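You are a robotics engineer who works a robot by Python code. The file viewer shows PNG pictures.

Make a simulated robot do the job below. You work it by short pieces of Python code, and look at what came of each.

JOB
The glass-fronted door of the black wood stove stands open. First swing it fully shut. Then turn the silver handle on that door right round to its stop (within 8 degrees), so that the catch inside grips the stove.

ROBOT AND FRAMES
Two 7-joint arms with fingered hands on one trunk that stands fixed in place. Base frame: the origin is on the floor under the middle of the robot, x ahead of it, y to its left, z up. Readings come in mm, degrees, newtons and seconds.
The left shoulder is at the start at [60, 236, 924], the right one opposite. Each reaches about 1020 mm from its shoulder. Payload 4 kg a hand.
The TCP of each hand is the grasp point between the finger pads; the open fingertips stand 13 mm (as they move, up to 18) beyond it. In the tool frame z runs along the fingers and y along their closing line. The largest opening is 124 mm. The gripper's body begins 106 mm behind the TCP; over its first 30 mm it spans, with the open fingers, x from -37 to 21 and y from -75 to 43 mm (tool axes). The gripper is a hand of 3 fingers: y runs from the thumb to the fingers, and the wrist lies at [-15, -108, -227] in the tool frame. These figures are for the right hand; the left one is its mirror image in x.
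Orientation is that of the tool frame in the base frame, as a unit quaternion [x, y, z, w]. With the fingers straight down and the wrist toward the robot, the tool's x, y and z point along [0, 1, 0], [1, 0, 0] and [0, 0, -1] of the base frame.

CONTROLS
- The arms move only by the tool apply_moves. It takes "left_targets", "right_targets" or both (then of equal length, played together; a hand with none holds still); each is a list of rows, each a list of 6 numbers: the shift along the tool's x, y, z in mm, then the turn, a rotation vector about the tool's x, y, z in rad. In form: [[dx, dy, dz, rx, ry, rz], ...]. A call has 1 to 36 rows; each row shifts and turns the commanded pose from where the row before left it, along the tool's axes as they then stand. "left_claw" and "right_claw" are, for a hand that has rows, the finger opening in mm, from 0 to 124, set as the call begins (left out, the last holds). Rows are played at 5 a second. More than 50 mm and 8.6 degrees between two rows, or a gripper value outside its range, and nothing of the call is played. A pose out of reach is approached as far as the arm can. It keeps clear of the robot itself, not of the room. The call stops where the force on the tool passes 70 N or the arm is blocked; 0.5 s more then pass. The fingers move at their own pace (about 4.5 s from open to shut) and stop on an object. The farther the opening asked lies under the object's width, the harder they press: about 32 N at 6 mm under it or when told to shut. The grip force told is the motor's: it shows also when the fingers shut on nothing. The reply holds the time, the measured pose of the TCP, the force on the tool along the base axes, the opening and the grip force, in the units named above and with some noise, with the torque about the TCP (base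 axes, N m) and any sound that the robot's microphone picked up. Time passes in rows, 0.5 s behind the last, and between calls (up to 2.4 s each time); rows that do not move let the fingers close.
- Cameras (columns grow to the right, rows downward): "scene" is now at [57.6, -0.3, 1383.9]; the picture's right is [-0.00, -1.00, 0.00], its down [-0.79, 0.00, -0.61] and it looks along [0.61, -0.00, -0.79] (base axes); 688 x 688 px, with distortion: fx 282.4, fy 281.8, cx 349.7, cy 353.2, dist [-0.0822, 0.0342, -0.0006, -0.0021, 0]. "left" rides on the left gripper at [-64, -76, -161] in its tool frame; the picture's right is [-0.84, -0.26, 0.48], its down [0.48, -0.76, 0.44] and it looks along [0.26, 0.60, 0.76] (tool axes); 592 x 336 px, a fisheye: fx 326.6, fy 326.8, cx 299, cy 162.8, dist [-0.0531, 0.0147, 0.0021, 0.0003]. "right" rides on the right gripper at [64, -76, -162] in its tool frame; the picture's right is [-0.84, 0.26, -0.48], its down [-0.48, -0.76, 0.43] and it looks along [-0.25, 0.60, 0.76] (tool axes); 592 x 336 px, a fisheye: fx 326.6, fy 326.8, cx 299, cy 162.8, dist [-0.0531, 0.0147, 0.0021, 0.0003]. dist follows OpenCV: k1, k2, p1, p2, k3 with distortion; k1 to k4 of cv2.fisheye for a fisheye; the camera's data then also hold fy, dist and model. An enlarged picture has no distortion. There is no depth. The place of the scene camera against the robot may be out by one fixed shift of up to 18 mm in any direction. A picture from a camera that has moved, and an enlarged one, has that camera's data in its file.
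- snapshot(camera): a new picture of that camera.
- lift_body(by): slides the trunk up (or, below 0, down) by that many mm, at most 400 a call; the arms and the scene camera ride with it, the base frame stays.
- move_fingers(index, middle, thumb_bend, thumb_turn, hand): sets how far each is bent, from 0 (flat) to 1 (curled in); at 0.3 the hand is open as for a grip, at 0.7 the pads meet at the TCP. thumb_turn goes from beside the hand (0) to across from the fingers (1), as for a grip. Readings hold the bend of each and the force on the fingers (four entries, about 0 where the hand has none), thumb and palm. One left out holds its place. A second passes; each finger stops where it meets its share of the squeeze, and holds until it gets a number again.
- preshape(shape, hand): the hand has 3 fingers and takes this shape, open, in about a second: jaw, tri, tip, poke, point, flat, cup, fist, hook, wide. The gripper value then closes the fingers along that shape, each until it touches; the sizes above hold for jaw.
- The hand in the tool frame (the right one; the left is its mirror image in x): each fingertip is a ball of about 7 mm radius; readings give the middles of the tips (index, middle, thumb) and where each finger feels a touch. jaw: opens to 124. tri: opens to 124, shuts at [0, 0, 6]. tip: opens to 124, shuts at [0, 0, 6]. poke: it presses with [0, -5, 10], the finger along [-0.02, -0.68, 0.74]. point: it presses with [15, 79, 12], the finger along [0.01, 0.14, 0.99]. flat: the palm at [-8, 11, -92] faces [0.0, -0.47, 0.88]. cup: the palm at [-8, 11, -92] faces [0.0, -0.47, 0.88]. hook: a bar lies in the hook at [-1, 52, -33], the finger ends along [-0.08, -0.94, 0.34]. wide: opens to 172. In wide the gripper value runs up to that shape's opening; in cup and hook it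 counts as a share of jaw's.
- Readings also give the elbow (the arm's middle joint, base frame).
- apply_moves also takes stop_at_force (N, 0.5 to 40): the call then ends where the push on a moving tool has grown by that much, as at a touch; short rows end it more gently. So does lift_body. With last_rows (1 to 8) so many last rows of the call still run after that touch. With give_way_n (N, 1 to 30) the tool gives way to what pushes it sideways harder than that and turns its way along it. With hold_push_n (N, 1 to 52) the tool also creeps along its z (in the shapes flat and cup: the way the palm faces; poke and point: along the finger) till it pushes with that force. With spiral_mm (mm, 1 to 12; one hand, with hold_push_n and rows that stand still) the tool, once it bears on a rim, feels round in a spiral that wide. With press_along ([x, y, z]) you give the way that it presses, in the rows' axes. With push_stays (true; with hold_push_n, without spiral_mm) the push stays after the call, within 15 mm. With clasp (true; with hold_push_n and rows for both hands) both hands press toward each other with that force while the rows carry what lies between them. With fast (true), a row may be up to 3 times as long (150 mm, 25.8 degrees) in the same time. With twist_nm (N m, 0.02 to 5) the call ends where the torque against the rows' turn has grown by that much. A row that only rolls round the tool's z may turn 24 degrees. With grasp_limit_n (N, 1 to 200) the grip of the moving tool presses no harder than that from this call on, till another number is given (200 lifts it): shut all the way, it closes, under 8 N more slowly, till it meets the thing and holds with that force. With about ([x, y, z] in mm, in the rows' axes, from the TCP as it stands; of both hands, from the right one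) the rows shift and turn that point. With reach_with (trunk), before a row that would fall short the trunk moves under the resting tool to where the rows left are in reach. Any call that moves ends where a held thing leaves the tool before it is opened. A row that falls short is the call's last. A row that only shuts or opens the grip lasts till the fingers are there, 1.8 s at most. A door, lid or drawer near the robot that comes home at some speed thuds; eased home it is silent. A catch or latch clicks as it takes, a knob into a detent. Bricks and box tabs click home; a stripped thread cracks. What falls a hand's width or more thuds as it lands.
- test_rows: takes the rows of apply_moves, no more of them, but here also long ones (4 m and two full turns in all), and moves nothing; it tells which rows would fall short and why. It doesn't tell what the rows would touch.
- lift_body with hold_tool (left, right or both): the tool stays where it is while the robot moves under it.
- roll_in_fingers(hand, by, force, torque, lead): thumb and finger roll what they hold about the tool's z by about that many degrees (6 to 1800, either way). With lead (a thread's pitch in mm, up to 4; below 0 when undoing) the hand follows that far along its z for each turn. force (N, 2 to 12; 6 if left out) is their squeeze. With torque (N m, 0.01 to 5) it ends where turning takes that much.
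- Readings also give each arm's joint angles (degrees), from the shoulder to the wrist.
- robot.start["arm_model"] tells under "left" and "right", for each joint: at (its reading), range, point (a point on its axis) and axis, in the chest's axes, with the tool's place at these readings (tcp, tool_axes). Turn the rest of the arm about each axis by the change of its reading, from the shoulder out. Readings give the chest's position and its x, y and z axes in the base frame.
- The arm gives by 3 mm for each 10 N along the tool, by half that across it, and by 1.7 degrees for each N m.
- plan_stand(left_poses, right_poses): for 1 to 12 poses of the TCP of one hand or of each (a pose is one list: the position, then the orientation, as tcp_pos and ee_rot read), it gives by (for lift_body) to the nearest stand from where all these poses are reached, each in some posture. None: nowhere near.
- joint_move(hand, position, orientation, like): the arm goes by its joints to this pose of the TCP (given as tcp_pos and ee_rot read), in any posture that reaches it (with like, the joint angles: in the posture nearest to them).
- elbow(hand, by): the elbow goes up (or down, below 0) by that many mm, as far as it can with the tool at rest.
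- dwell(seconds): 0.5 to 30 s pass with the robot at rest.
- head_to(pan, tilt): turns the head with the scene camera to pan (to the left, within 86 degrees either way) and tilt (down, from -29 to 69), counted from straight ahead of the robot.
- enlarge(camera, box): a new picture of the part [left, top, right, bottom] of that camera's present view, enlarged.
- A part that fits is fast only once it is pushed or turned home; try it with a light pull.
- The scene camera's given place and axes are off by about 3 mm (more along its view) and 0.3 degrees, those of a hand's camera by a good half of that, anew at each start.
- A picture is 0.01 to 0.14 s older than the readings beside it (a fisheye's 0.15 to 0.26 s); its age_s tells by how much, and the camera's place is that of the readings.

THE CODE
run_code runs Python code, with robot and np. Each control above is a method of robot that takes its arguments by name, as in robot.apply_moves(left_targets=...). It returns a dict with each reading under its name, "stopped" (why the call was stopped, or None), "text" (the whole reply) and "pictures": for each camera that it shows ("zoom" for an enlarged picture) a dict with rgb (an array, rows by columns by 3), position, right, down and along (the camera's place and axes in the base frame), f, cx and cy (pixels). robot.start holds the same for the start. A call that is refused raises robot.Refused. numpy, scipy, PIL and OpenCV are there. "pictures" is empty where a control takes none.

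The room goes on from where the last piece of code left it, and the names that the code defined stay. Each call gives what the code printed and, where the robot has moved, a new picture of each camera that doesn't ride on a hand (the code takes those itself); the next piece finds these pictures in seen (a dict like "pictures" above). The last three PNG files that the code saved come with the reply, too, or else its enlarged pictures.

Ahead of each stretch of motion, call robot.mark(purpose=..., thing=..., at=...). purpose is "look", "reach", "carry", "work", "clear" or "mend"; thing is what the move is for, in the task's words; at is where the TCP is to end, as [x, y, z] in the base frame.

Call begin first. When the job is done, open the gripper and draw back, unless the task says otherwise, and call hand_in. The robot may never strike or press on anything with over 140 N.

Request:
begin()

```text
The code runs in /workdir/runs/start0.
clock: 0.0
left_tcp_pos: [510.2, 214.7, 944.1]
left_ee_rot: [0.707, 0.707, -0.001, -0.001]
left_ft_force: [-0.3, -1.0, -0.2]
left_torque: [-0.01, -0.02, -0.06]
left_grip_width: 123.5
left_gripper_force: 0.0
left_shape: jaw
left_bend: [0.3, 0.3, 0.3, 0.98]
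left_finger forces: [0.0, 0.1, 0.1, 0.1, 0.0, 0.0]
left_fingertips: [[-7.7, 68.9, 5.6], [9.2, 68.8, 5.2], [0.1, -69.0, 2.3]]
left_joint angles: [-12.7, -2.7, 1.9, 125.6, -49.8, 33.0, 44.9]
left_elbow: [81.1, 365.3, 1301.2]
right_tcp_pos: [532.0, -219.9, 893.5]
right_ee_rot: [0.707, 0.708, 0.0, 0.0]
right_ft_force: [0.8, 0.3, -0.6]
right_torque: [-0.01, -0.02, -0.02]
right_grip_width: 123.6
right_gripper_force: 0.1
right_shape: jaw
right_bend: [0.3, 0.3, 0.3, 0.98]
right_finger forces: [0.1, 0.0, 0.0, 0.0, 0.1, 0.0]
right_fingertips: [[8.3, 69.4, 5.5], [-9.1, 68.8, 5.2], [-0.6, -68.8, 2.0]]
right_joint angles: [-14.9, 3.0, -4.7, 127.2, 120.9, -25.8, -127.1]
right_elbow: [120.8, -358.9, 1299.7]
trunk travel left (down, up): [-287.0, 303.0]
chest position: [1.8, 0.0, 924.1]
chest axes: [[1.0, 0.0, -0.0012], [0.0, 1.0, 0.0], [0.0012, 0.0, 1.0]]
head pan, tilt: [-0.2, 52.1]
at 0 s; pictures: scene
```

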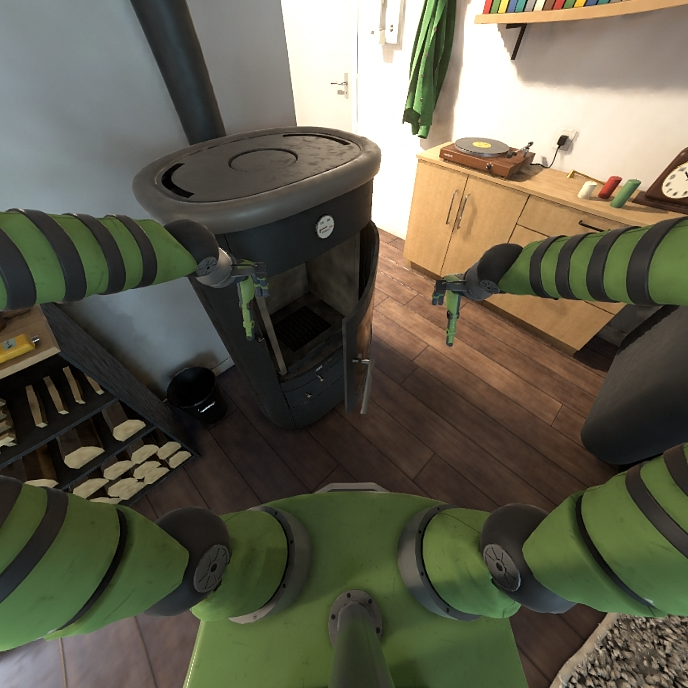

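```python
from PIL import Image
import json
print(robot.start.keys())
print(robot.start['arm_model'])
def sv(p,name): Image.fromarray(p['rgb']).save(name)
def cam(p): return {k:v for k,v in p.items() if k!='rgb'}
S0=robot.start['pictures']['scene']; print(cam(S0))
r=robot.enlarge(camera='scene',box=[220,200,440,440]); Z0=r['pictures']['zoom']; print(cam(Z0), Z0['rgb'].shape); sv(Z0,'z0.png')
r=robot.snapshot(camera='left'); L0=r['pictures']['left']; sv(L0,'l0.png'); print(cam(L0))
r=robot.snapshot(camera='right'); R0=r['pictures']['right']; sv(R0,'r0.png'); print(cam(R0))
```

```text
dict_keys(['stopped', 'text', 'clock', 'left_tcp_pos', 'left_ee_rot', 'left_ft_force', 'left_torque', 'left_grip_width', 'left_gripper_force', 'left_shape', 'left_bend', 'left_finger forces', 'left_fingertips', 'left_joint angles', 'left_elbow', 'right_tcp_pos', 'right_ee_rot', 'right_ft_force', 'right_torque', 'right_grip_width', 'right_gripper_force', 'right_shape', 'right_bend', 'right_finger forces', 'right_fingertips', 'right_joint angles', 'right_elbow', 'trunk travel left (down, up)', 'chest position', 'chest axes', 'head pan, tilt', 'pictures', 'arm_model'])
{'left': {'at': [-12.71, -2.68, 1.92, 125.57, -49.75, 33.0, 44.91], 'range': [[-129.0, 129.0], [-84.0, 118.0], [-147.0, 147.0], [2.0, 147.0], [-164.0, 164.0], [-115.0, 115.0], [-172.0, 172.0]], 'point': [[59.1, 176.6, -161.3], [58.9, 235.6, 0.4], [53.4, 277.6, 111.9], [78.3, 366.9, 377.2], [195.5, 327.4, 358.1], [400.9, 230.3, 247.8], [443.1, 230.3, 191.9]], 'axis': [[-0.0011, 0.3429, 0.9394], [0.2204, 0.9164, -0.3342], [0.0468, -0.3522, -0.9348], [0.2529, 0.9095, -0.33], [-0.8132, 0.3846, 0.4368], [0.5634, 0.7082, 0.4255], [-0.6027, 0.0, 0.798]], 'slides': [False, False, False, False, False, False, False], 'tcp': [508.8, 215.2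, 21.2], 'tool_axes': [[0.0001, 1.0, 0.0001], [1.0, -0.0001, 0.0011], [0.0011, 0.0001, -1.0]]}, 'right': {'at': [-14.95, 3.05, -4.65, 127.17, 120.85, -25.76, -127.13], 'range': [[-129.0, 129.0], [-84.0, 118.0], [-147.0, 147.0], [2.0, 147.0], [-164.0, 164.0], [-115.0, 115.0], [-172.0, 172.0]], 'point': [[59.1, -176.6, -161.3], [58.9, -235.6, 0.4], [64.9, -274.9, 112.8], [117.5, -359.3, 375.7], [231.8, -324.0, 339.0], [421.9, -236.3, 197.6], [464.1, -236.3, 141.8]], 'axis': [[0.0011, 0.3429, -0.9394], [-0.2583, 0.9076, 0.331], [0.0502, -0.3296, 0.9428], [-0.1792, 0.9257, 0.3331], [0.7526, 0.3471, -0.5596], [0.6359, -0.6039, 0.4806], [0.6034, 0.0007, -0.7975]], 'slides': [False, False, False, False, False, False, False], 'tcp': [529.9, -221.0, -28.9], 'tool_axes': [[-0.0002, 1.0, 0.0007], [1.0, 0.0002, 0.002], [0.002, 0.0007, -1.0]]}}
{'position': array([ 5.7600e+01, -3.0000e-01,  1.3839e+03]), 'right': array([-0.0039, -1.    ,  0.    ]), 'down': array([-0.7897,  0.0031, -0.6135]), 'along': array([ 0.6135, -0.0024, -0.7897]), 'f': 282.4, 'cx': 349.7, 'cy': 353.2, 'fy': 281.8, 'dist': array([-0.0822,  0.0342, -0.0006, -0.0021,  0.    ]), 'model': 'radial', 'age_s': 0.042}
{'position': array([ 5.7600e+01, -3.0000e-01,  1.3839e+03]), 'right': array([-0.0039, -1.    ,  0.    ]), 'down': array([-0.7897,  0.0031, -0.6135]), 'along': array([ 0.6135, -0.0024, -0.7897]), 'f': 785.5, 'cx': 400.0, 'cy': 440.6, 'age_s': 0.042} (688, 688, 3)
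{'position': array([ 434.7,  151.5, 1104.8]), 'right': array([-0.2572, -0.8374, -0.4822]), 'down': array([-0.7609,  0.4832, -0.4331]), 'along': array([ 0.5958,  0.2555, -0.7615]), 'f': 326.6, 'cx': 299.0, 'cy': 162.8, 'fy': 326.8, 'dist': array([-0.0531,  0.0147,  0.0021,  0.0003]), 'model': 'fisheye', 'age_s': 0.182}
{'position': array([ 455.4, -158.2, 1054.6]), 'right': array([ 0.2587, -0.8371,  0.482 ]), 'down': array([-0.7602, -0.4842, -0.4331]), 'along': array([ 0.596 , -0.2543, -0.7616]), 'f': 326.6, 'cx': 299.0, 'cy': 162.8, 'fy': 326.8, 'dist': array([-0.0531,  0.0147,  0.0021,  0.0003]), 'model': 'fisheye', 'age_s': 0.24}
at 0 s; pictures: z0.png, l0.png, r0.png
```

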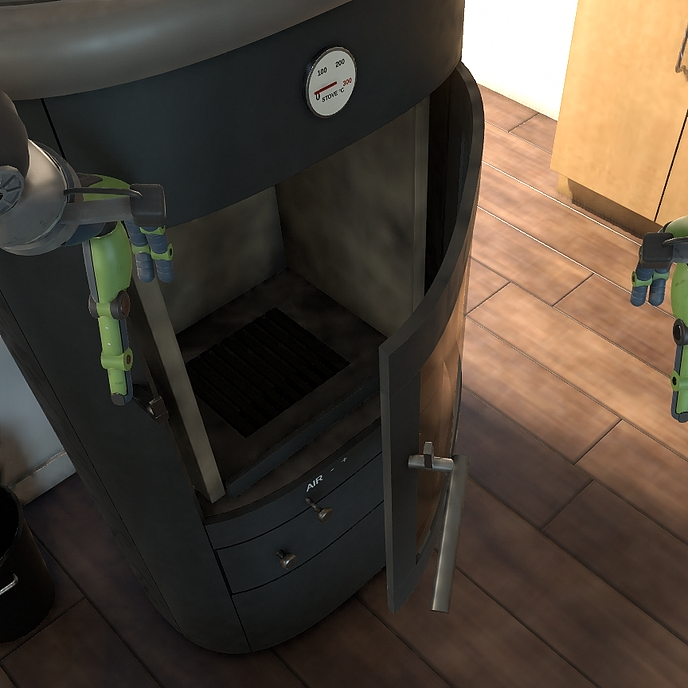

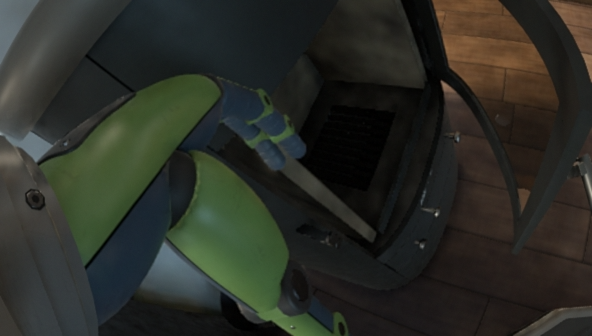

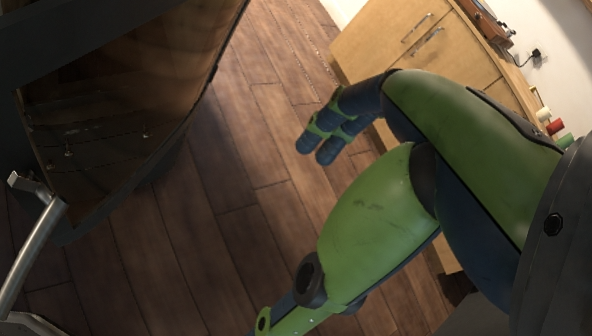

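```python
def bright(p,g=0.6):
    return (255*(p['rgb']/255.)**g).astype(np.uint8)
def svb(p,name,g=0.6): Image.fromarray(bright(p,g)).save(name)
r=robot.enlarge(camera='scene',box=[310,310,425,425]); Z1=r['pictures']['zoom']; print(cam(Z1)); svb(Z1,'z1.png')
r=robot.enlarge(camera='scene',box=[225,290,340,405]); Z2=r['pictures']['zoom']; print(cam(Z2)); svb(Z2,'z2.png')
r=robot.enlarge(camera='right',box=[0,130,200,336]); ZR1=r['pictures']['zoom']; print(cam(ZR1),ZR1['rgb'].shape); svb(ZR1,'zr1.png')
```

```text
{'position': array([ 5.7600e+01, -3.0000e-01,  1.3839e+03]), 'right': array([-0.0039, -1.    ,  0.    ]), 'down': array([-0.7897,  0.0031, -0.6135]), 'along': array([ 0.6135, -0.0024, -0.7897]), 'f': 1667.4, 'cx': 236.4, 'cy': 257.8, 'age_s': 0.042}
{'position': array([ 5.7600e+01, -3.0000e-01,  1.3839e+03]), 'right': array([-0.0039, -1.    ,  0.    ]), 'down': array([-0.7897,  0.0031, -0.6135]), 'along': array([ 0.6135, -0.0024, -0.7897]), 'f': 1658.8, 'cx': 744.1, 'cy': 378.1, 'age_s': 0.042}
{'position': array([ 455.4, -158.2, 1054.6]), 'right': array([ 0.2587, -0.8371,  0.482 ]), 'down': array([-0.7602, -0.4842, -0.4331]), 'along': array([ 0.596 , -0.2543, -0.7616]), 'f': 427.4, 'cx': 726.6, 'cy': 118.3, 'age_s': 0.24} (592, 592, 3)
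at 0 s; pictures: z1.png, z2.png, zr1.png
```

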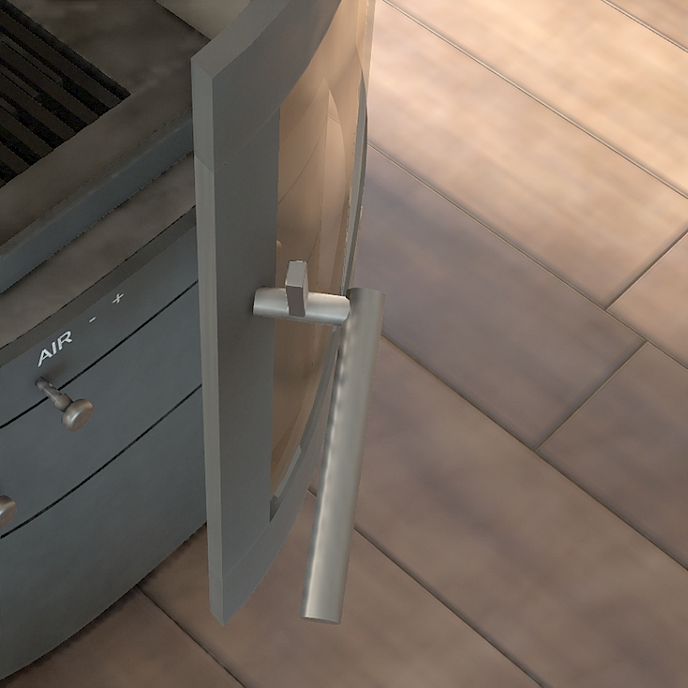

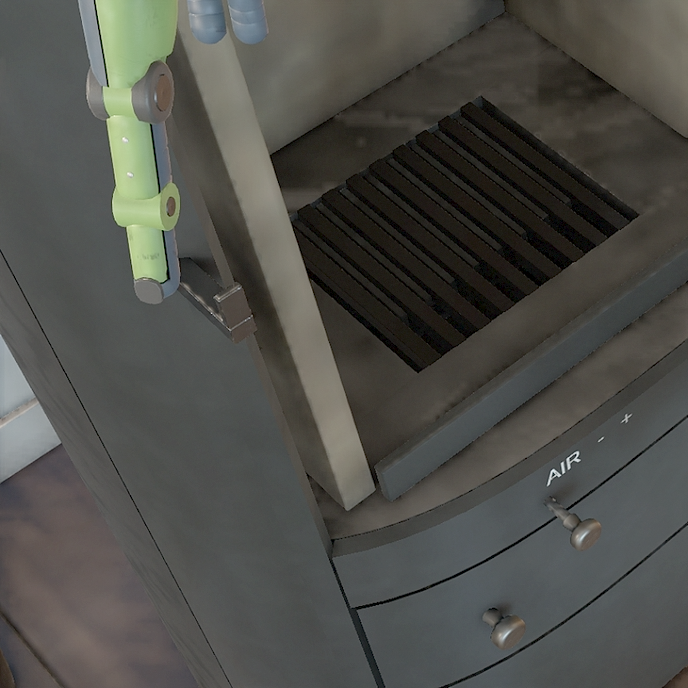

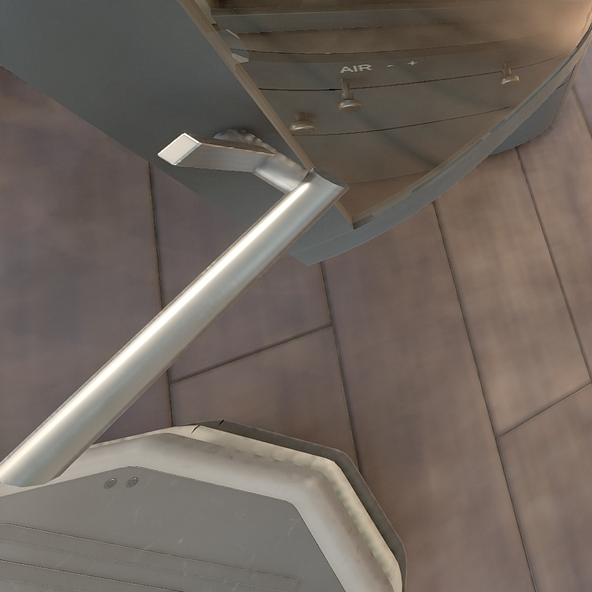

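```python
r=robot.enlarge(camera='left',box=[400,80,592,272]); ZL1=r['pictures']['zoom']; print(cam(ZL1)); svb(ZL1,'zl1.png')
r=robot.enlarge(camera='left',box=[270,170,390,290]); ZL2=r['pictures']['zoom']; print(cam(ZL2)); svb(ZL2,'zl2.png',0.5)
r=robot.enlarge(camera='right',box=[0,0,300,300]); ZR2=r['pictures']['zoom']; print(cam(ZR2)); svb(ZR2,'zr2.png')
```

```text
{'position': array([ 434.7,  151.5, 1104.8]), 'right': array([-0.2572, -0.8374, -0.4822]), 'down': array([-0.7609,  0.4832, -0.4331]), 'along': array([ 0.5958,  0.2555, -0.7615]), 'f': 530.9, 'cx': -170.7, 'cy': 258.1, 'age_s': 0.182}
{'position': array([ 434.7,  151.5, 1104.8]), 'right': array([-0.2572, -0.8374, -0.4822]), 'down': array([-0.7609,  0.4832, -0.4331]), 'along': array([ 0.5958,  0.2555, -0.7615]), 'f': 1459.3, 'cx': 141.6, 'cy': -32.1, 'age_s': 0.182}
{'position': array([ 455.4, -158.2, 1054.6]), 'right': array([ 0.2587, -0.8371,  0.482 ]), 'down': array([-0.7602, -0.4842, -0.4331]), 'along': array([ 0.596 , -0.2543, -0.7616]), 'f': 356.4, 'cx': 590.5, 'cy': 328.2, 'age_s': 0.24}
at 0 s; pictures: zl1.png, zl2.png, zr2.png
```

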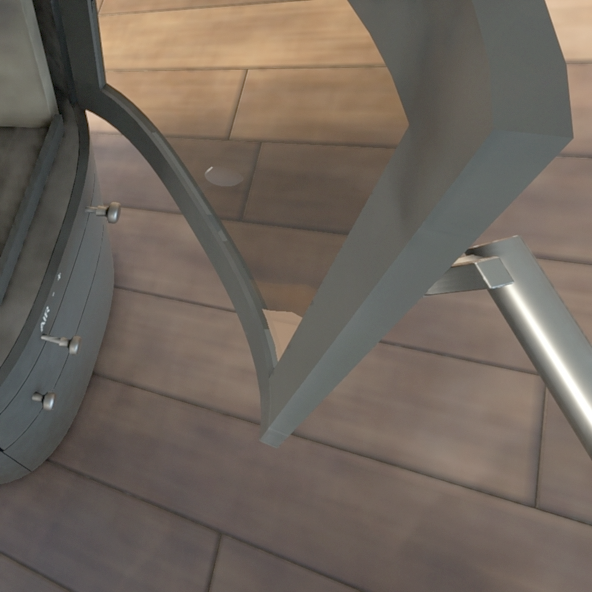

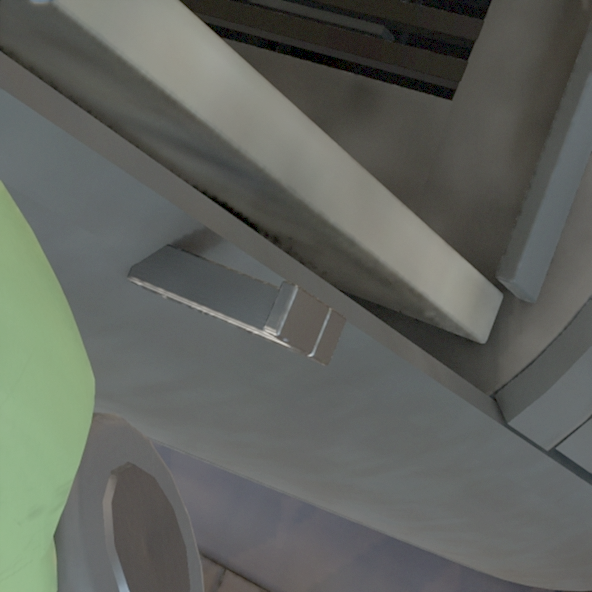

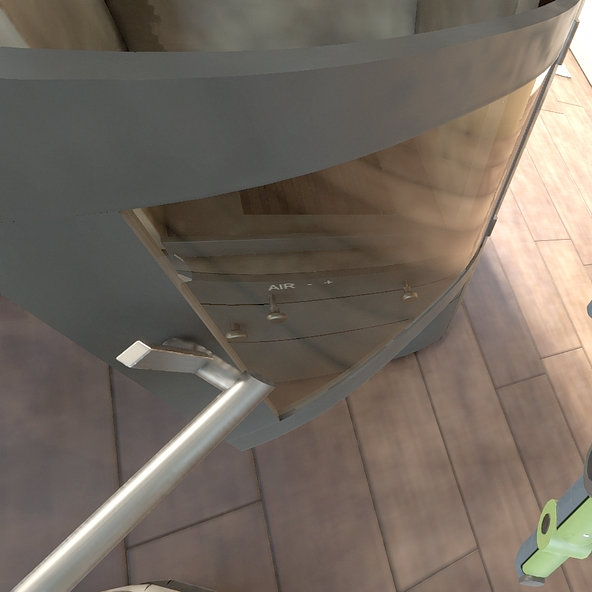

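```python
import cv2
from scipy.spatial.transform import Rotation as Rot
np.set_printoptions(precision=3,suppress=True,linewidth=160)
def ray(p,u,v):
    fy=p.get('fy',p['f'])
    if p.get('model')=='fisheye':
        K=np.array([[p['f'],0,p['cx']],[0,fy,p['cy']],[0,0,1.]])
        x,y=cv2.fisheye.undistortPoints(np.array([[[u,v]]],float),K,np.array(p['dist'],float))[0,0]
    elif p.get('model')=='radial':
        K=np.array([[p['f'],0,p['cx']],[0,fy,p['cy']],[0,0,1.]])
        x,y=cv2.undistortPoints(np.array([[[u,v]]],float),K,np.array(p['dist'],float))[0,0]
    else:
        x,y=(u-p['cx'])/p['f'],(v-p['cy'])/fy
    d=x*np.array(p['right'])+y*np.array(p['down'])+np.array(p['along'])
    return np.array(p['position'],float),d/np.linalg.norm(d)
def proj(p,P):
    P=np.atleast_2d(P)-np.array(p['position'])
    C=np.stack([P@np.array(p['right']),P@np.array(p['down']),P@np.array(p['along'])],1)
    fy=p.get('fy',p['f']);K=np.array([[p['f'],0,p['cx']],[0,fy,p['cy']],[0,0,1.]])
    if p.get('model')=='fisheye':
        return cv2.fisheye.projectPoints(C[None].astype(float),np.zeros(3),np.zeros(3),K,np.array(p['dist'],float))[0].reshape(-1,2)
    if p.get('model')=='radial':
        return cv2.projectPoints(C.astype(float),np.zeros(3),np.zeros(3),K,np.array(p['dist'],float))[0].reshape(-1,2)
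    return np.stack([p['cx']+p['f']*C[:,0]/C[:,2],p['cy']+fy*C[:,1]/C[:,2]],1)
def tri(*obs,name=''):
    A=np.zeros((3,3));b=np.zeros(3);rs=[]
    for p,u,v in obs:
        o,d=ray(p,u,v);M=np.eye(3)-np.outer(d,d);A+=M;b+=M@o;rs.append((o,M))
    X=np.linalg.solve(A,b)
    print(name,X.round(1),'res',[round(float(np.linalg.norm(M@(X-o))),1) for o,M in rs])
    return X
def onz(p,u,v,z):
    o,d=ray(p,u,v);return o+d*(z-o[2])/d[2]
for nm,obs in dict(tab=[(Z1,295,274),(ZR1,179,149),(ZL1,494,272)],
   bartop=[(Z1,366,293),(ZR1,330,180),(ZL1,497,243)],
   air=[(Z1,78,415),(ZR1,349,104),(ZL1,75,345)],
   knob=[(Z2,508,632),(ZR1,302,126),(ZL1,49,401)]).items():
    tri(*obs,name=nm); X=tri(*obs[1:],name=nm+' hands'); o,d=ray(*obs[0]); print('  scene off',(X-o)-d*((X-o)@d))
tri((Z1,321,620),(ZR1,20,480),name='barend')
tri((Z1,213,76),(ZL1,573,137),name='door top outer')
tri((Z1,191,57),(ZL1,497,128),name='door top inner')
tri((Z1,224,625),(ZL1,277,447),name='door bot outer')
tri((Z2,228,292),(ZL2,281,309),name='keeper top')
tri((Z2,333,541),(ZL2,495,394),name='sill left in')
tri((Z2,334,557),(ZL2,507,422),name='sill left out')
```

```text
tab [492.2 -22.4 807.6] res [5.9, 1.2, 5.3]
tab hands [491.5 -19.1 804. ] res [1.2, 1.2]
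  scene off [-4.642  8.348 -3.927]
bartop [511.4 -56.7 766.6] res [6.3, 1.0, 5.7]
bartop hands [510.6 -54.  761.6] res [1.5, 1.5]
  scene off [-5.709  7.818 -5.023]
air [666.2 111.3 422.6] res [6.9, 1.0, 6.9]
air hands [668.6 116.7 411. ] res [2.3, 2.3]
  scene off [-6.373 10.639 -2.89 ]
knob [644.1 173.4 327.2] res [6.7, 0.9, 7.4]
knob hands [646.8 180.3 310.9] res [2.4, 2.4]
  scene off [-8.131 10.538 -2.864]
barend [373.5 -36.5 725.6] res [1.5, 1.5]
door top outer [493.4   9.6 927. ] res [5.4, 5.4]
door top inner [503.5  17.8 927.3] res [5.1, 5.1]
door bot outer [490.2  11.  466. ] res [6.5, 6.5]
keeper top [571.5 246.6 789.9] res [4.8, 4.8]
sill left in [631.8 268.2 473. ] res [5.3, 5.3]
sill left out [619.1 266.8 473.8] res [6.5, 6.5]
at 0 s; pictures: none, as the robot has not moved
```

```python
r=robot.enlarge(camera='scene',box=[315,205,430,320]); Z3=r['pictures']['zoom']; print(cam(Z3)); svb(Z3,'z3.png')
r=robot.enlarge(camera='right',box=[170,0,290,120]); ZR3=r['pictures']['zoom']; print(cam(ZR3)); svb(ZR3,'zr3.png')
r=robot.enlarge(camera='left',box=[380,0,500,120]); ZL3=r['pictures']['zoom']; print(cam(ZL3)); svb(ZL3,'zl3.png',0.5)
```

```text
{'position': array([  57.6,   -0.3, 1383.9]), 'right': array([-0.004, -1.   ,  0.   ]), 'down': array([-0.79 ,  0.003, -0.614]), 'along': array([ 0.614, -0.002, -0.79 ]), 'f': 1630.3, 'cx': 206.7, 'cy': 880.4, 'age_s': 0.042}
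{'position': array([ 455.4, -158.2, 1054.6]), 'right': array([ 0.259, -0.837,  0.482]), 'down': array([-0.76 , -0.484, -0.433]), 'along': array([ 0.596, -0.254, -0.762]), 'f': 1281.5, 'cx': 615.3, 'cy': 760.7, 'age_s': 0.24}
{'position': array([ 434.7,  151.5, 1104.8]), 'right': array([-0.257, -0.837, -0.482]), 'down': array([-0.761,  0.483, -0.433]), 'along': array([ 0.596,  0.256, -0.761]), 'f': 1042.5, 'cx': -267.1, 'cy': 713.8, 'age_s': 0.182}
at 0 s; pictures: z3.png, zr3.png, zl3.png
```

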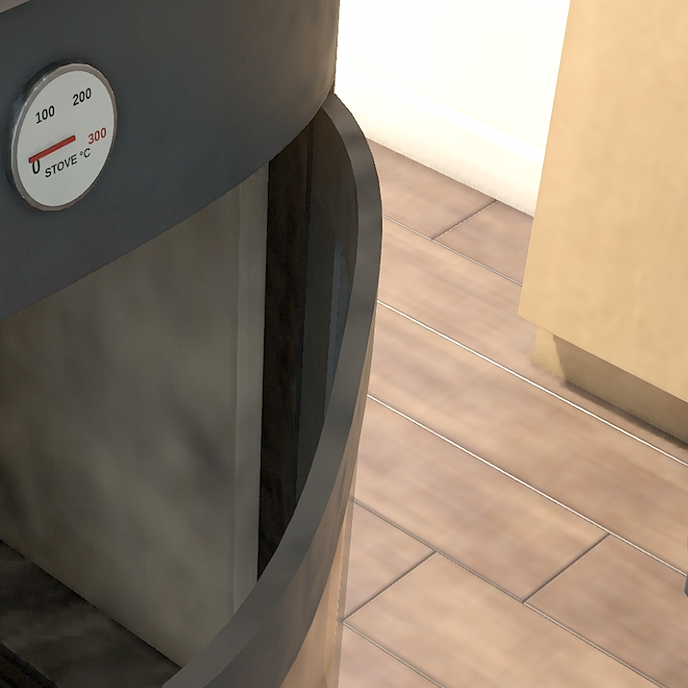

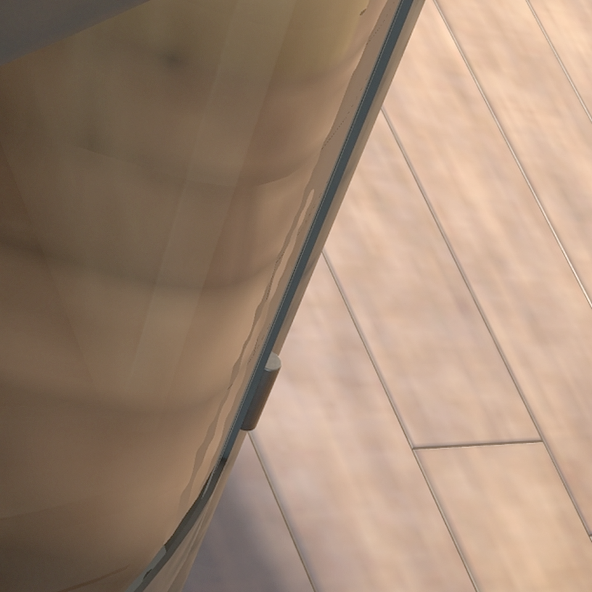

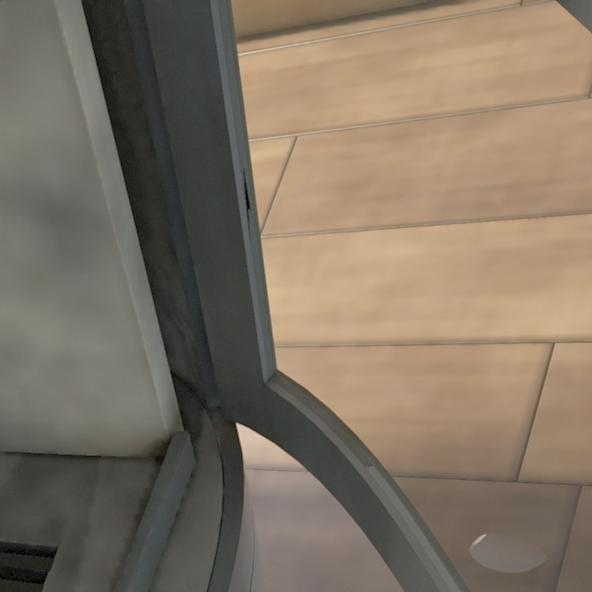

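```python
st=robot.start
def tips(st,h):
    R=Rot.from_quat(st[h+'_ee_rot']);return R.apply(np.array(st[h+'_fingertips']))+np.array(st[h+'_tcp_pos'])
def draw(p,P,name,g=0.7,col=(255,0,0),rad=4):
    im=bright(p,g).copy()
    for u,v in proj(p,P):
        if abs(u)<5000 and abs(v)<5000: cv2.circle(im,(int(round(u)),int(round(v))),rad,col,1)
    Image.fromarray(im).save(name)
r=robot.enlarge(camera='scene',box=[195,245,310,360]); Z4=r['pictures']['zoom']; draw(Z4,tips(st,'left'),'z4.png'); print(proj(Z4,tips(st,'left')))
r=robot.enlarge(camera='scene',box=[395,250,510,365]); Z5=r['pictures']['zoom']; draw(Z5,tips(st,'right'),'z5.png'); print(proj(Z5,tips(st,'right')))
draw(R0,tips(st,'right'),'r0t.png')
```

```text
[[409.032 310.851]
 [367.65  310.363]
 [312.532 558.514]]
[[204.274 334.787]
 [243.223 335.056]
 [292.098 566.073]]
at 0 s; pictures: z4.png, z5.png, r0t.png
```

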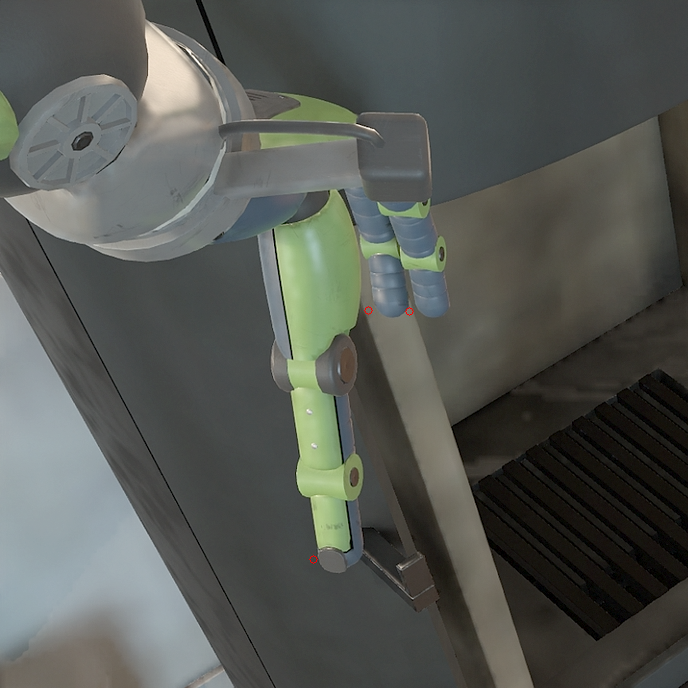

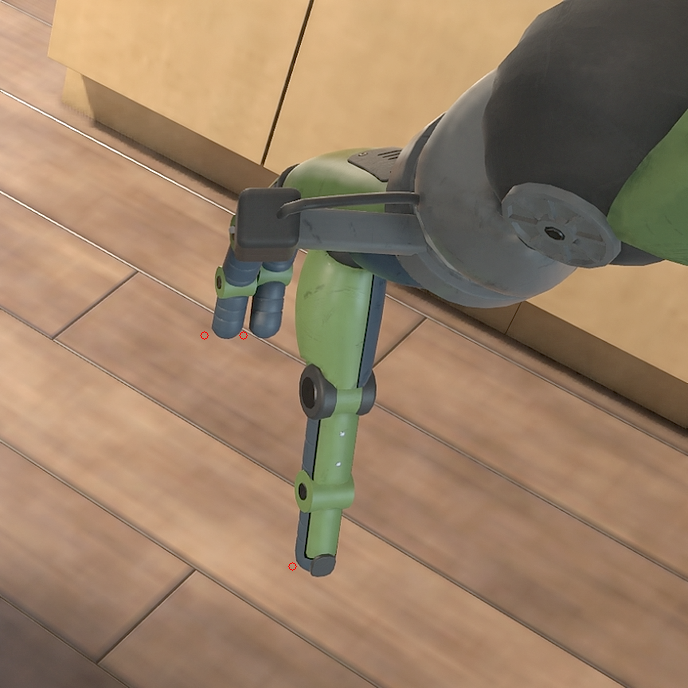

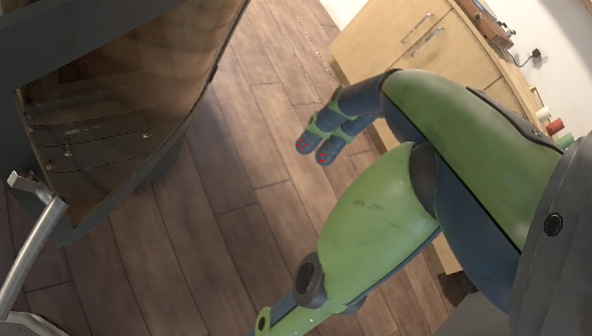

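```python
from scipy.optimize import least_squares
def sh(p,s,w=None):
    q=dict(p);q['position']=np.array(p['position'])+s
    if w is not None:
        R=Rot.from_rotvec(w)
        for k in('right','down','along'):q[k]=R.apply(p[k])
    return q
tl,tr=tips(st,'left'),tips(st,'right')
feat=dict(tab=[('s',Z1,295,274),('r',ZR1,179,149),('l',ZL1,494,272)],
   air=[('s',Z1,78,415),('r',ZR1,349,104),('l',ZL1,75,345)],
   knob=[('s',Z2,508,632),('r',ZR1,302,126),('l',ZL1,49,401)],
   dto=[('s',Z1,213,76),('l',ZL1,573,137)],dti=[('s',Z1,191,57),('l',ZL1,497,128)],
   dbo=[('s',Z1,224,625),('l',ZL1,277,447),('r',ZR1,308,265)],
   sli=[('s',Z2,333,541),('l',ZL2,495,394)],slo=[('s',Z2,334,557),('l',ZL2,507,422)],
   keep=[('s',Z2,228,292),('l',ZL2,281,309)],
   winb=[('s',Z1,270,521),('r',ZR1,354,229)])
names=list(feat)
X0=np.array([tri(*[o[1:] for o in feat[n]],name=n) for n in names])
def res(x):
    C={'s':(x[0:3],x[3:6]),'l':(x[6:9],x[9:12]),'r':(x[12:15],x[15:18])}
    o=[x[0:3]/12,x[3:6]/0.004,x[6:9]/1.5,x[9:12]/0.003,x[12:15]/1.5,x[15:18]/0.003]
    o.append((proj(sh(Z4,*C['s']),tl)-[[432,301],[390,301],[340,552]]).ravel()/3)
    o.append((proj(sh(Z5,*C['s']),tr)-[[227,324],[265,323],[315,556]]).ravel()/3)
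    X=x[18:].reshape(-1,3)
    for i,n in enumerate(names):
        for c,p,u,v in feat[n]: o.append((proj(sh(p,*C[c]),X[i])[0]-[u,v])/1.5)
    return np.concatenate(o)
sol=least_squares(res,np.r_[np.zeros(18),X0.ravel()],x_scale='jac')
x=sol.x;print(x[:18].reshape(-1,3),sol.cost)
CC={'s':(x[0:3],x[3:6]),'l':(x[6:9],x[9:12]),'r':(x[12:15],x[15:18])}
FX=dict(zip(names,x[18:].reshape(-1,3)))
for n in names: print(n,FX[n].round(1))
print(res(x)[18:].round(1))
S=lambda p:sh(p,*CC['s']);Lc=lambda p:sh(p,*CC['l']);Rc=lambda p:sh(p,*CC['r'])
```

```text
tab [492.2 -22.4 807.6] res [5.9, 1.2, 5.3]
air [666.2 111.3 422.6] res [6.9, 1.0, 6.9]
knob [644.1 173.4 327.2] res [6.7, 0.9, 7.4]
dto [493.4   9.6 927. ] res [5.4, 5.4]
dti [503.5  17.8 927.3] res [5.1, 5.1]
dbo [490.   11.2 467. ] res [6.6, 6.5, 0.4]
sli [631.8 268.2 473. ] res [5.3, 5.3]
slo [619.1 266.8 473.8] res [6.5, 6.5]
keep [571.5 246.6 789.9] res [4.8, 4.8]
winb [523.6 -20.3 540.4] res [1.3, 1.3]
[[-2.212  8.453 -1.625]
 [ 0.002  0.002 -0.   ]
 [ 1.693 -0.024  0.944]
 [-0.001 -0.002  0.001]
 [-0.178  1.228  0.326]
 [ 0.002  0.001  0.   ]] 6.170928649051788
tab [492.1 -18.3 806.3]
air [667.9 116.3 416.2]
knob [646.1 179.3 319.2]
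dto [490.6  16.3 930.2]
dti [500.4  24.4 931. ]
dbo [490.2  15.6 462.5]
sli [639.2 277.2 454.8]
slo [626.  276.2 455.7]
keep [581.2 257.2 772.6]
winb [526.7 -11.6 522.8]
[-0.1  0.2  0.1  0.  -0.4 -1.2 -0.5  0.1 -0.2  0.5  0.4 -0.4  0.7 -0.2 -0.1 -0.1 -0.2  0.4 -0.4 -0.2  0.1  0.6  0.2 -0.1 -0.1  0.  -0.1  0.2  0.  -0.3 -0.4
  0.7 -0.  -0.5  0.  -0.   0.   0.   0.2  0.1 -0.   0.1 -0.1 -0.3  0.8 -0.2 -0.5  0.4 -1.   0.2  0.5 -0.4  0.2 -0.  -0.1  0.1  0.2  0.2 -0.2 -0.4]
at 0 s; pictures: none, as the robot has not moved
```

```python
zt=930.5
print('door top outer arc')
arc=[onz(S(Z1),213,76,zt)]
for u,v in [(247,677),(287,610),(326,513),(358,405),(376,300),(382,215),(376,168),(359,128),(335,96)]:
    arc.append(onz(S(Z3),u,v,zt))
arc=np.array(arc);print(arc.round(1))
print('right cam top arc')
for u,v in [(0,79),(165,80),(300,73),(400,59),(480,43),(550,18),(575,4)]: print(onz(Rc(ZR2),u,v,zt).round(1))
print('hinge rays')
for p,u,v in [(ZR3,272,362),(ZR3,248,425),(ZR2,576,22),(ZR2,560,62),(ZR2,494,221)]:
    o,d=ray(Rc(p),u,v); print([ (o+d*(X-o[0])/d[0]).round(1) for X in (860,880,900,920)])
print('door bottom hinge side', onz(Lc(ZL3),217,408,462.5), onz(Lc(ZL3),236,421,462.5))
print('sill')
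sill=[onz(S(Z2),u,v,455.5) for u,v in [(334,557),(387,548),(450,526),(520,490),(600,436),(686,365)]]+[onz(Lc(ZL1),u,v,455.5) for u,v in [(0,436),(39,322),(66,250),(84,180),(88,130)]]+[onz(Lc(ZL3),u,v,455.5) for u,v in [(243,500),(238,445),(215,410),(175,374)]]
print(np.array(sill).round(1))
print('handle')
tri((S(Z1),366,291),(Rc(ZR1),330,180),(Lc(ZL1),497,243),name='bartop')
tri((S(Z1),321,620),(Rc(ZR1),20,480),name='barend')
tri((S(Z1),257,303),(Rc(ZR1),235,145),name='shaft base')
tri((S(Z1),347,310),(Rc(ZR1),297,183),name='shaft end')
tri((S(Z1),296,308),(Rc(ZR1),262,160),name='tab root')
r=robot.enlarge(camera='right',box=[0,156,90,246]); ZR4=r['pictures']['zoom']; svb(ZR4,'zr4.png',0.8)
r=robot.enlarge(camera='right',box=[0,256,80,336]); ZR5=r['pictures']['zoom']; svb(ZR5,'zr5.png',0.8)
r=robot.enlarge(camera='scene',box=[335,350,405,420]); Z6=r['pictures']['zoom']; svb(Z6,'z6.png',0.8)
```

```text
door top outer arc
[[490.9  16.1 930.5]
 [504.5  -8.4 930.5]
 [542.  -25.2 930.5]
 [601.6 -43.8 930.5]
 [676.2 -61.9 930.5]
 [759.  -75.6 930.5]
 [834.8 -83.8 930.5]
 [880.8 -83.9 930.5]
 [922.4 -77.4 930.5]
 [957.6 -66.2 930.5]]
right cam top arc
[524.4 -11.  930.5]
[553.3 -26.6 930.5]
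[592.2 -42.5 930.5]
[640.7 -56.2 930.5]
[702.9 -70.2 930.5]
[802.6 -82.5 930.5]
[863.3 -85.5 930.5]
hinge rays
[array([860. , -92.2, 653.6]), array([880. , -89. , 633.7]), array([900. , -85.8, 613.9]), array([920. , -82.6, 594.1])]
[array([860., -93., 613.]), array([880. , -89.8, 591.2]), array([900. , -86.7, 569.4]), array([920. , -83.5, 547.5])]
[array([860. , -92.7, 921. ]), array([880. , -89.5, 914.4]), array([900. , -86.3, 907.8]), array([920. , -83.1, 901.2])]
[array([860. , -93.1, 884.8]), array([880. , -90. , 876.4]), array([900. , -86.8, 868. ]), array([920. , -83.6, 859.5])]
[array([860. , -92.9, 645.9]), array([880. , -89.7, 625.6]), array([900. , -86.6, 605.4]), array([920. , -83.4, 585.2])]
door bottom hinge side [962.892 -55.086 462.5  ] [943.858 -58.548 462.5  ]
sill
[[ 626.3  275.3  455.5]
 [ 633.   241.6  455.5]
 [ 649.8  202.1  455.5]
 [ 678.2  158.1  455.5]
 [ 722.5  106.5  455.5]
 [ 784.3   48.4  455.5]
 [ 595.8  242.   455.5]
 [ 698.6  140.2  455.5]
 [ 768.4   67.3  455.5]
 [ 847.2   -0.9  455.5]
 [ 915.3  -45.1  455.5]
 [ 886.4  -30.2  455.5]
 [ 929.8  -51.2  455.5]
 [ 967.9  -55.4  455.5]
 [1018.1  -51.6  455.5]]
handle
bartop [511.5 -52.6 765.7] res [1.1, 0.9, 0.5]
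barend [371.8 -29.  716.4] res [0.9, 0.9]
shaft base [512.4  -3.2 754.7] res [1.8, 1.8]
shaft end [503.8 -42.7 763.6] res [0.4, 0.4]
tab root [509.  -20.  757.5] res [0.1, 0.1]
at 0 s; pictures: zr4.png, zr5.png, z6.png
```

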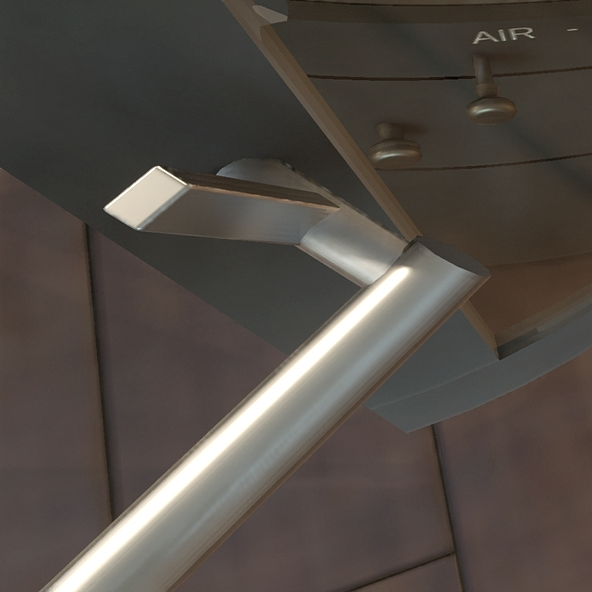

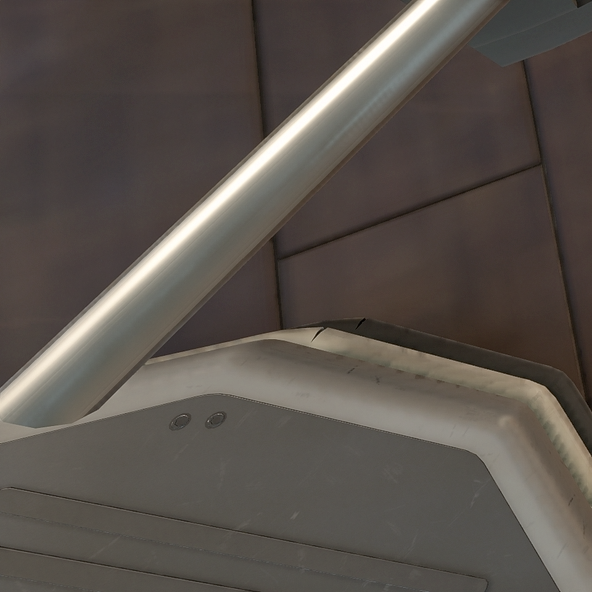

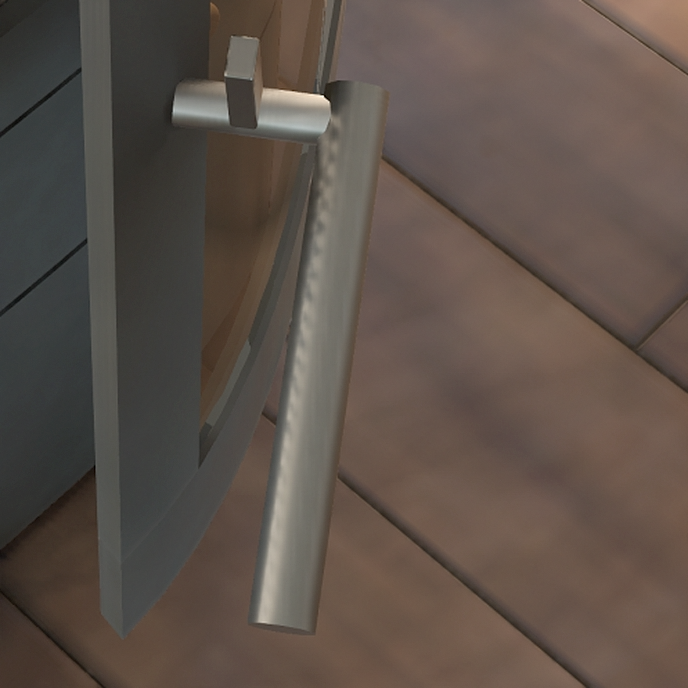

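```python
edges=[(S(Z6),318,150),(S(Z6),248,622),(S(Z6),389,95),(S(Z6),316,630),(Rc(ZR5),412,0),(Rc(ZR5),0,390),(Rc(ZR5),508,0),(Rc(ZR5),98,408),
(Rc(ZR4),362,288),(Rc(ZR4),41,591),(Rc(ZR4),490,276),(Rc(ZR4),177,591),(Lc(ZL1),489,291),(Lc(ZL1),591,457),(Lc(ZL1),520,237),(Lc(ZL1),591,344)]
sedges=[(S(Z6),183,81),(S(Z6),322,95),(S(Z6),176,125),(S(Z6),314,142),(Rc(ZR4),300,246),(Rc(ZR4),360,287),(Rc(ZR4),405,241),(Rc(ZR4),290,168)]
def ld(o,d,P,a):
    c=np.cross(d,a);return abs((P-o)@c)/np.linalg.norm(c)
def hm(x):
    P=x[:3];az,dip=np.radians(x[3:5])
    h=np.array([np.cos(az),np.sin(az),0]);b=h*np.cos(dip)-np.array([0,0,1])*np.sin(dip);n=np.array([-h[1],h[0],0])
    return P,b,n
def rs(x):
    P,b,n=hm(x)
    return [ld(*ray(*e),P,b)-x[5] for e in edges]+[ld(*ray(*e),P,n)-x[6] for e in sedges]
so=least_squares(rs,[504,-51,762,170.4,19,10,7]);print(so.x,np.round(so.fun,1))
P0,b0,n0=hm(so.x);print(P0,b0,n0)
H=np.array([961.,-76,0])
Lg=100.
def pose(th,ph,back=0,Lg=Lg,H=H):
    # th: door closing angle deg; ph: handle turn deg
    Rd=Rot.from_rotvec([0,0,-np.radians(th)]);Rh=Rot.from_rotvec(n0*np.radians(ph))
    z=-n0;xx=-b0;y=np.cross(z,xx)
    R=Rd*Rh*Rot.from_matrix(np.stack([xx,y,z],1))
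    p=H+Rd.apply(P0+Rh.apply(b0)*Lg+n0*back-H)
    return p,R
for a in [(0,0,70),(0,0),(35.3,0),(35.3,35),(35.3,71)]:
    p,R=pose(*a);print(a,p,R.as_matrix().T.round(2).tolist(),'wrist',p+R.apply([-15,-108,-227]))
def rows_from(p,R,poses):
    out=[]
    for q,Q in poses:
        out.append([*map(float,R.inv().apply(q-p)),*map(float,(R.inv()*Q).as_rotvec())]);p,R=q,Q
    return out
def cur(r,h): return np.array(r[h+'_tcp_pos'],float),Rot.from_quat(r[h+'_ee_rot'])
path=[pose(0,0,70),pose(0,0)]+[pose(t,0) for t in (9,18,27,35.3)]+[pose(35.3,f) for f in (20,40,60,71,90)]+[pose(35.3,71,100)]
t=robot.test_rows(right_targets=rows_from(*cur(st,'right'),path));print(t['text'])
print(robot.plan_stand(right_poses=[[*map(float,p),*map(float,R.as_quat())] for p,R in path])['text'])
```

```text
[503.469 -50.795 759.787 170.159  19.923   9.142   6.573] [-0.4  0.2 -0.4 -0.4  0.2  0.1 -0.   0.   0.1  0.1  0.3  0.8 -0.1 -0.1 -0.4  0.1 -0.7  0.6  0.  -0.5 -0.1  0.5  0.   0. ]
[503.469 -50.795 759.787] [-0.926  0.161 -0.341] [-0.171 -0.985  0.   ]
(0, 0, 70) [ 398.873 -103.698  725.711] [[0.93, -0.16, 0.34], [0.34, -0.06, -0.94], [0.17, 0.99, -0.0]] wrist [ 309.921 -318.658  822.136]
(0, 0) [410.837 -34.727 725.711] [[0.93, -0.16, 0.34], [0.34, -0.06, -0.94], [0.17, 0.99, -0.0]] wrist [ 321.885 -249.688  822.136]
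(35.3, 0) [535.841 275.6   725.711] [[0.66, -0.67, 0.34], [0.24, -0.24, -0.94], [0.71, 0.71, -0.0]] wrist [339.027 151.565 822.136]
(35.3, 35) [561.621 249.693 677.949] [[0.41, -0.41, 0.82], [0.58, -0.58, -0.57], [0.71, 0.71, -0.0]] wrist [332.289 158.336 727.738]
(35.3, 71) [603.293 207.816 659.8  ] [[-0.01, 0.01, 1.0], [0.71, -0.71, 0.02], [0.71, 0.71, 0.0]] wrist [366.387 124.071 643.062]
right hand would fall short: row 1, 2, 3, 4, 5, 6, 7, 8, 9, 10, 11, 12 (row 1: joint 4 at its end (1 is at the shoulder); short by 22.0 mm and 10.0 degrees; another posture of the arm reaches the last pose; with reach_with the robot looks for a place from which the rows are in reach)
right fingertips at the last pose, as now bent (base frame): [[584.0, 91.0, 670.0], [584.0, 91.0, 653.0], [485.0, 187.0, 659.0]]
by: 100.0
at 0 s; pictures: scene
```

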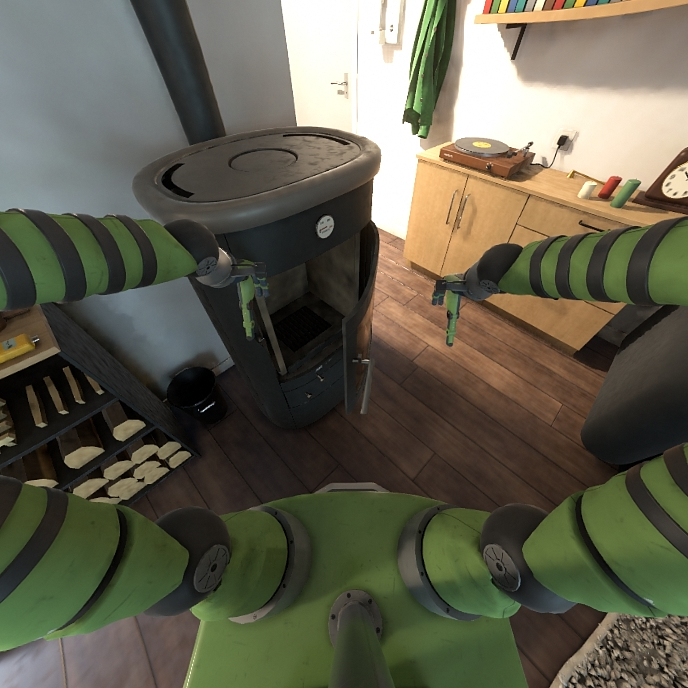

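```python
AM=st['arm_model']
def fk(h,q,chest=np.array(st['chest position'])):
    m=AM[h];R=Rot.identity();t=np.zeros(3);pts=[]
    for i in range(7):
        p=np.array(m['point'][i]);a=np.array(m['axis'][i]);pts.append(R.apply(p)+t)
        Ri=Rot.from_rotvec(a/np.linalg.norm(a)*np.radians(q[i]-m['at'][i]))
        t=R.apply(p-Ri.apply(p))+t;R=R*Ri
    return R.apply(m['tcp'])+t+chest,R*Rot.from_matrix(np.array(m['tool_axes']).T),np.array(pts)+chest
def ik(h,p,R,q0,w=0.02):
    rg=np.array(AM[h]['range'])
    def f(q):
        a,B,_=fk(h,q);return np.r_[a-p,300*(B*R.inv()).as_rotvec(),w*(q-q0)]
    s=least_squares(f,np.clip(q0,rg[:,0]+.1,rg[:,1]-.1),bounds=(rg[:,0],rg[:,1]));return s.x,np.linalg.norm(s.fun[:6])
def pose(th,ph,back=0,lean=0,flip=False,Lg=100.):
    Rd=Rot.from_rotvec([0,0,-np.radians(th)]);Rh=Rot.from_rotvec(n0*np.radians(ph))
    z=-n0;xx=b0 if flip else -b0;y=np.cross(z,xx)
    R=Rd*Rh*Rot.from_rotvec(b0*np.radians(lean))*Rot.from_matrix(np.stack([xx,y,z],1))
    p=H+Rd.apply(P0+Rh.apply(b0)*Lg-H)+R.apply([0,0,-back])
    return p,R
def interp(A,B,n):
    rv=(A[1].inv()*B[1]).as_rotvec()
    return [(A[0]+(B[0]-A[0])*k/n,A[1]*Rot.from_rotvec(rv*k/n)) for k in range(1,n+1)]
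print(pose(0,0,0,30)[1].as_matrix().T)
for flip,lean in [(False,0),(False,20),(False,40),(True,0),(True,25),(True,50)]:
  for dz in (0,100,200):
    kw=dict(lean=lean,flip=flip)
    path=[pose(0,0,60,**kw),pose(0,0,**kw)]+[pose(t,0,**kw) for t in (9,18,27,35.3)]+[pose(35.3,f,**kw) for f in (20,40,60,71,90)]+[pose(35.3,71,100,**kw)]
    path=[(p-[0,0,dz],R) for p,R in path]
    path=interp(cur(st,'right'),path[0],6)+path[1:]
    t=robot.test_rows(right_targets=rows_from(*cur(st,'right'),path))
    print(flip,lean,dz,'rot',round(np.degrees((cur(st,'right')[1].inv()*path[5][1]).magnitude())),t['text'].split('\n')[0][:230])
```

```text
[[ 0.926 -0.161  0.341]
 [ 0.205 -0.543 -0.814]
 [ 0.316  0.824 -0.47 ]]
False 0 0 rot 114 right hand would fall short: row 6, 7, 8, 9, 10, 11, 12, 13, 14, 15, 16, 17 (row 6: joint 4 at its end (1 is at the shoulder); short by 28.0 mm and 12.0 degrees; another posture of the arm reaches the last pose; with reach_with th
False 0 100 rot 114 every row is in reach
False 0 200 rot 114 every row is in reach
False 20 0 rot 107 right hand would fall short: row 5, 6, 7, 8, 9, 10, 13 (row 5: joint 4, 5 at its end (1 is at the shoulder); short by 25.0 mm and 10.0 degrees; another posture of the arm reaches the last pose; with reach_with the robot looks for 
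False 20 100 rot 107 right hand would fall short: row 5, 6, 7, 8, 9, 12, 13, 14, 15, 16, 17 (row 5: joint 4 at its end (1 is at the shoulder); short by 40.0 mm and 14.0 degrees; another posture of the arm reaches the last pose; with reach_with the rob
False 20 200 rot 107 right hand would fall short: row 15, 16, 17 (row 15: joint 2 at its end (1 is at the shoulder); short by 8.0 mm and 5.0 degrees; another posture of the arm reaches the last pose; with reach_with the robot looks for a place from wh
False 40 0 rot 102 right hand would fall short: row 5, 6, 7, 8 (row 5: joint 4 at its end (1 is at the shoulder); short by 31.0 mm and 12.0 degrees; another posture of the arm reaches the last pose; with reach_with the robot looks for a place from w
False 40 100 rot 102 right hand would fall short: row 4, 5, 6, 7, 8, 16 (row 4: joint 4 at its end (1 is at the shoulder); short by 14.0 mm and 4.0 degrees; another posture of the arm reaches the last pose; with reach_with the robot looks for a place 
False 40 200 rot 102 right hand would fall short: row 4, 5, 6, 7, 14, 15, 16, 17 (row 4: joint 4 at its end (1 is at the shoulder); short by 23.0 mm and 6.0 degrees; the last pose is in reach with the trunk moved by -50.0 mm; with reach_with the robot
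True 0 0 rot 126 right hand would fall short: row 2, 3, 4, 5, 6, 7, 8, 9, 10, 11, 12 (row 2: joint 4 at its end (1 is at the shoulder); short by 20.0 mm and 10.0 degrees; another posture of the arm reaches the last pose; with reach_with the robot 
True 0 100 rot 126 right hand would fall short: row 2, 3, 4, 5, 6, 7, 8, 9, 10, 11, 12 (row 2: joint 4 at its end (1 is at the shoulder); short by 33.0 mm and 13.0 degrees; another posture of the arm reaches the last pose; with reach_with the robot 
True 0 200 rot 126 right hand would fall short: row 2, 3, 4, 5, 6, 7, 8, 9 (row 2: joint 4 at its end (1 is at the shoulder); short by 47.0 mm and 14.0 degrees; another posture of the arm reaches the last pose; with reach_with the robot looks for a 
True 25 0 rot 110 right hand would fall short: row 2, 3, 4, 5, 6, 7, 8, 9, 10, 11, 12 (row 2: joint 4 at its end (1 is at the shoulder); short by 6.0 mm and 2.0 degrees; another posture of the arm reaches the last pose; with reach_with the robot lo
True 25 100 rot 110 right hand would fall short: row 2, 3, 4, 5, 6, 7, 8, 9, 10, 11, 12 (row 2: joint 4 at its end (1 is at the shoulder); short by 17.0 mm and 6.0 degrees; another posture of the arm reaches the last pose; with reach_with the robot l
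True 25 200 rot 110 right hand would fall short: row 2, 3, 4, 5, 6, 7 (row 2: joint 4 at its end (1 is at the shoulder); short by 29.0 mm and 8.0 degrees; another posture of the arm reaches the last pose; with reach_with the robot looks for a place f
True 50 0 rot 96 right hand would fall short: row 3, 4, 5, 6, 7, 8, 9, 10, 11 (row 3: joint 4 at its end (1 is at the shoulder); short by 26.0 mm and 10.0 degrees; another posture of the arm reaches the last pose; with reach_with the robot looks f
True 50 100 rot 96 right hand would fall short: row 3, 4, 5, 6, 7, 8, 9, 10, 11 (row 3: joint 4 at its end (1 is at the shoulder); short by 48.0 mm and 15.0 degrees; another posture of the arm reaches the last pose; with reach_with the robot looks f
True 50 200 rot 96 right hand would fall short: row 2, 3, 4, 5, 6, 7, 8, 9, 10 (row 2: joint 4 at its end (1 is at the shoulder); short by 10.0 mm and 2.0 degrees; another posture of the arm reaches the last pose; with reach_with the robot looks for
at 0 s; pictures: scene
```

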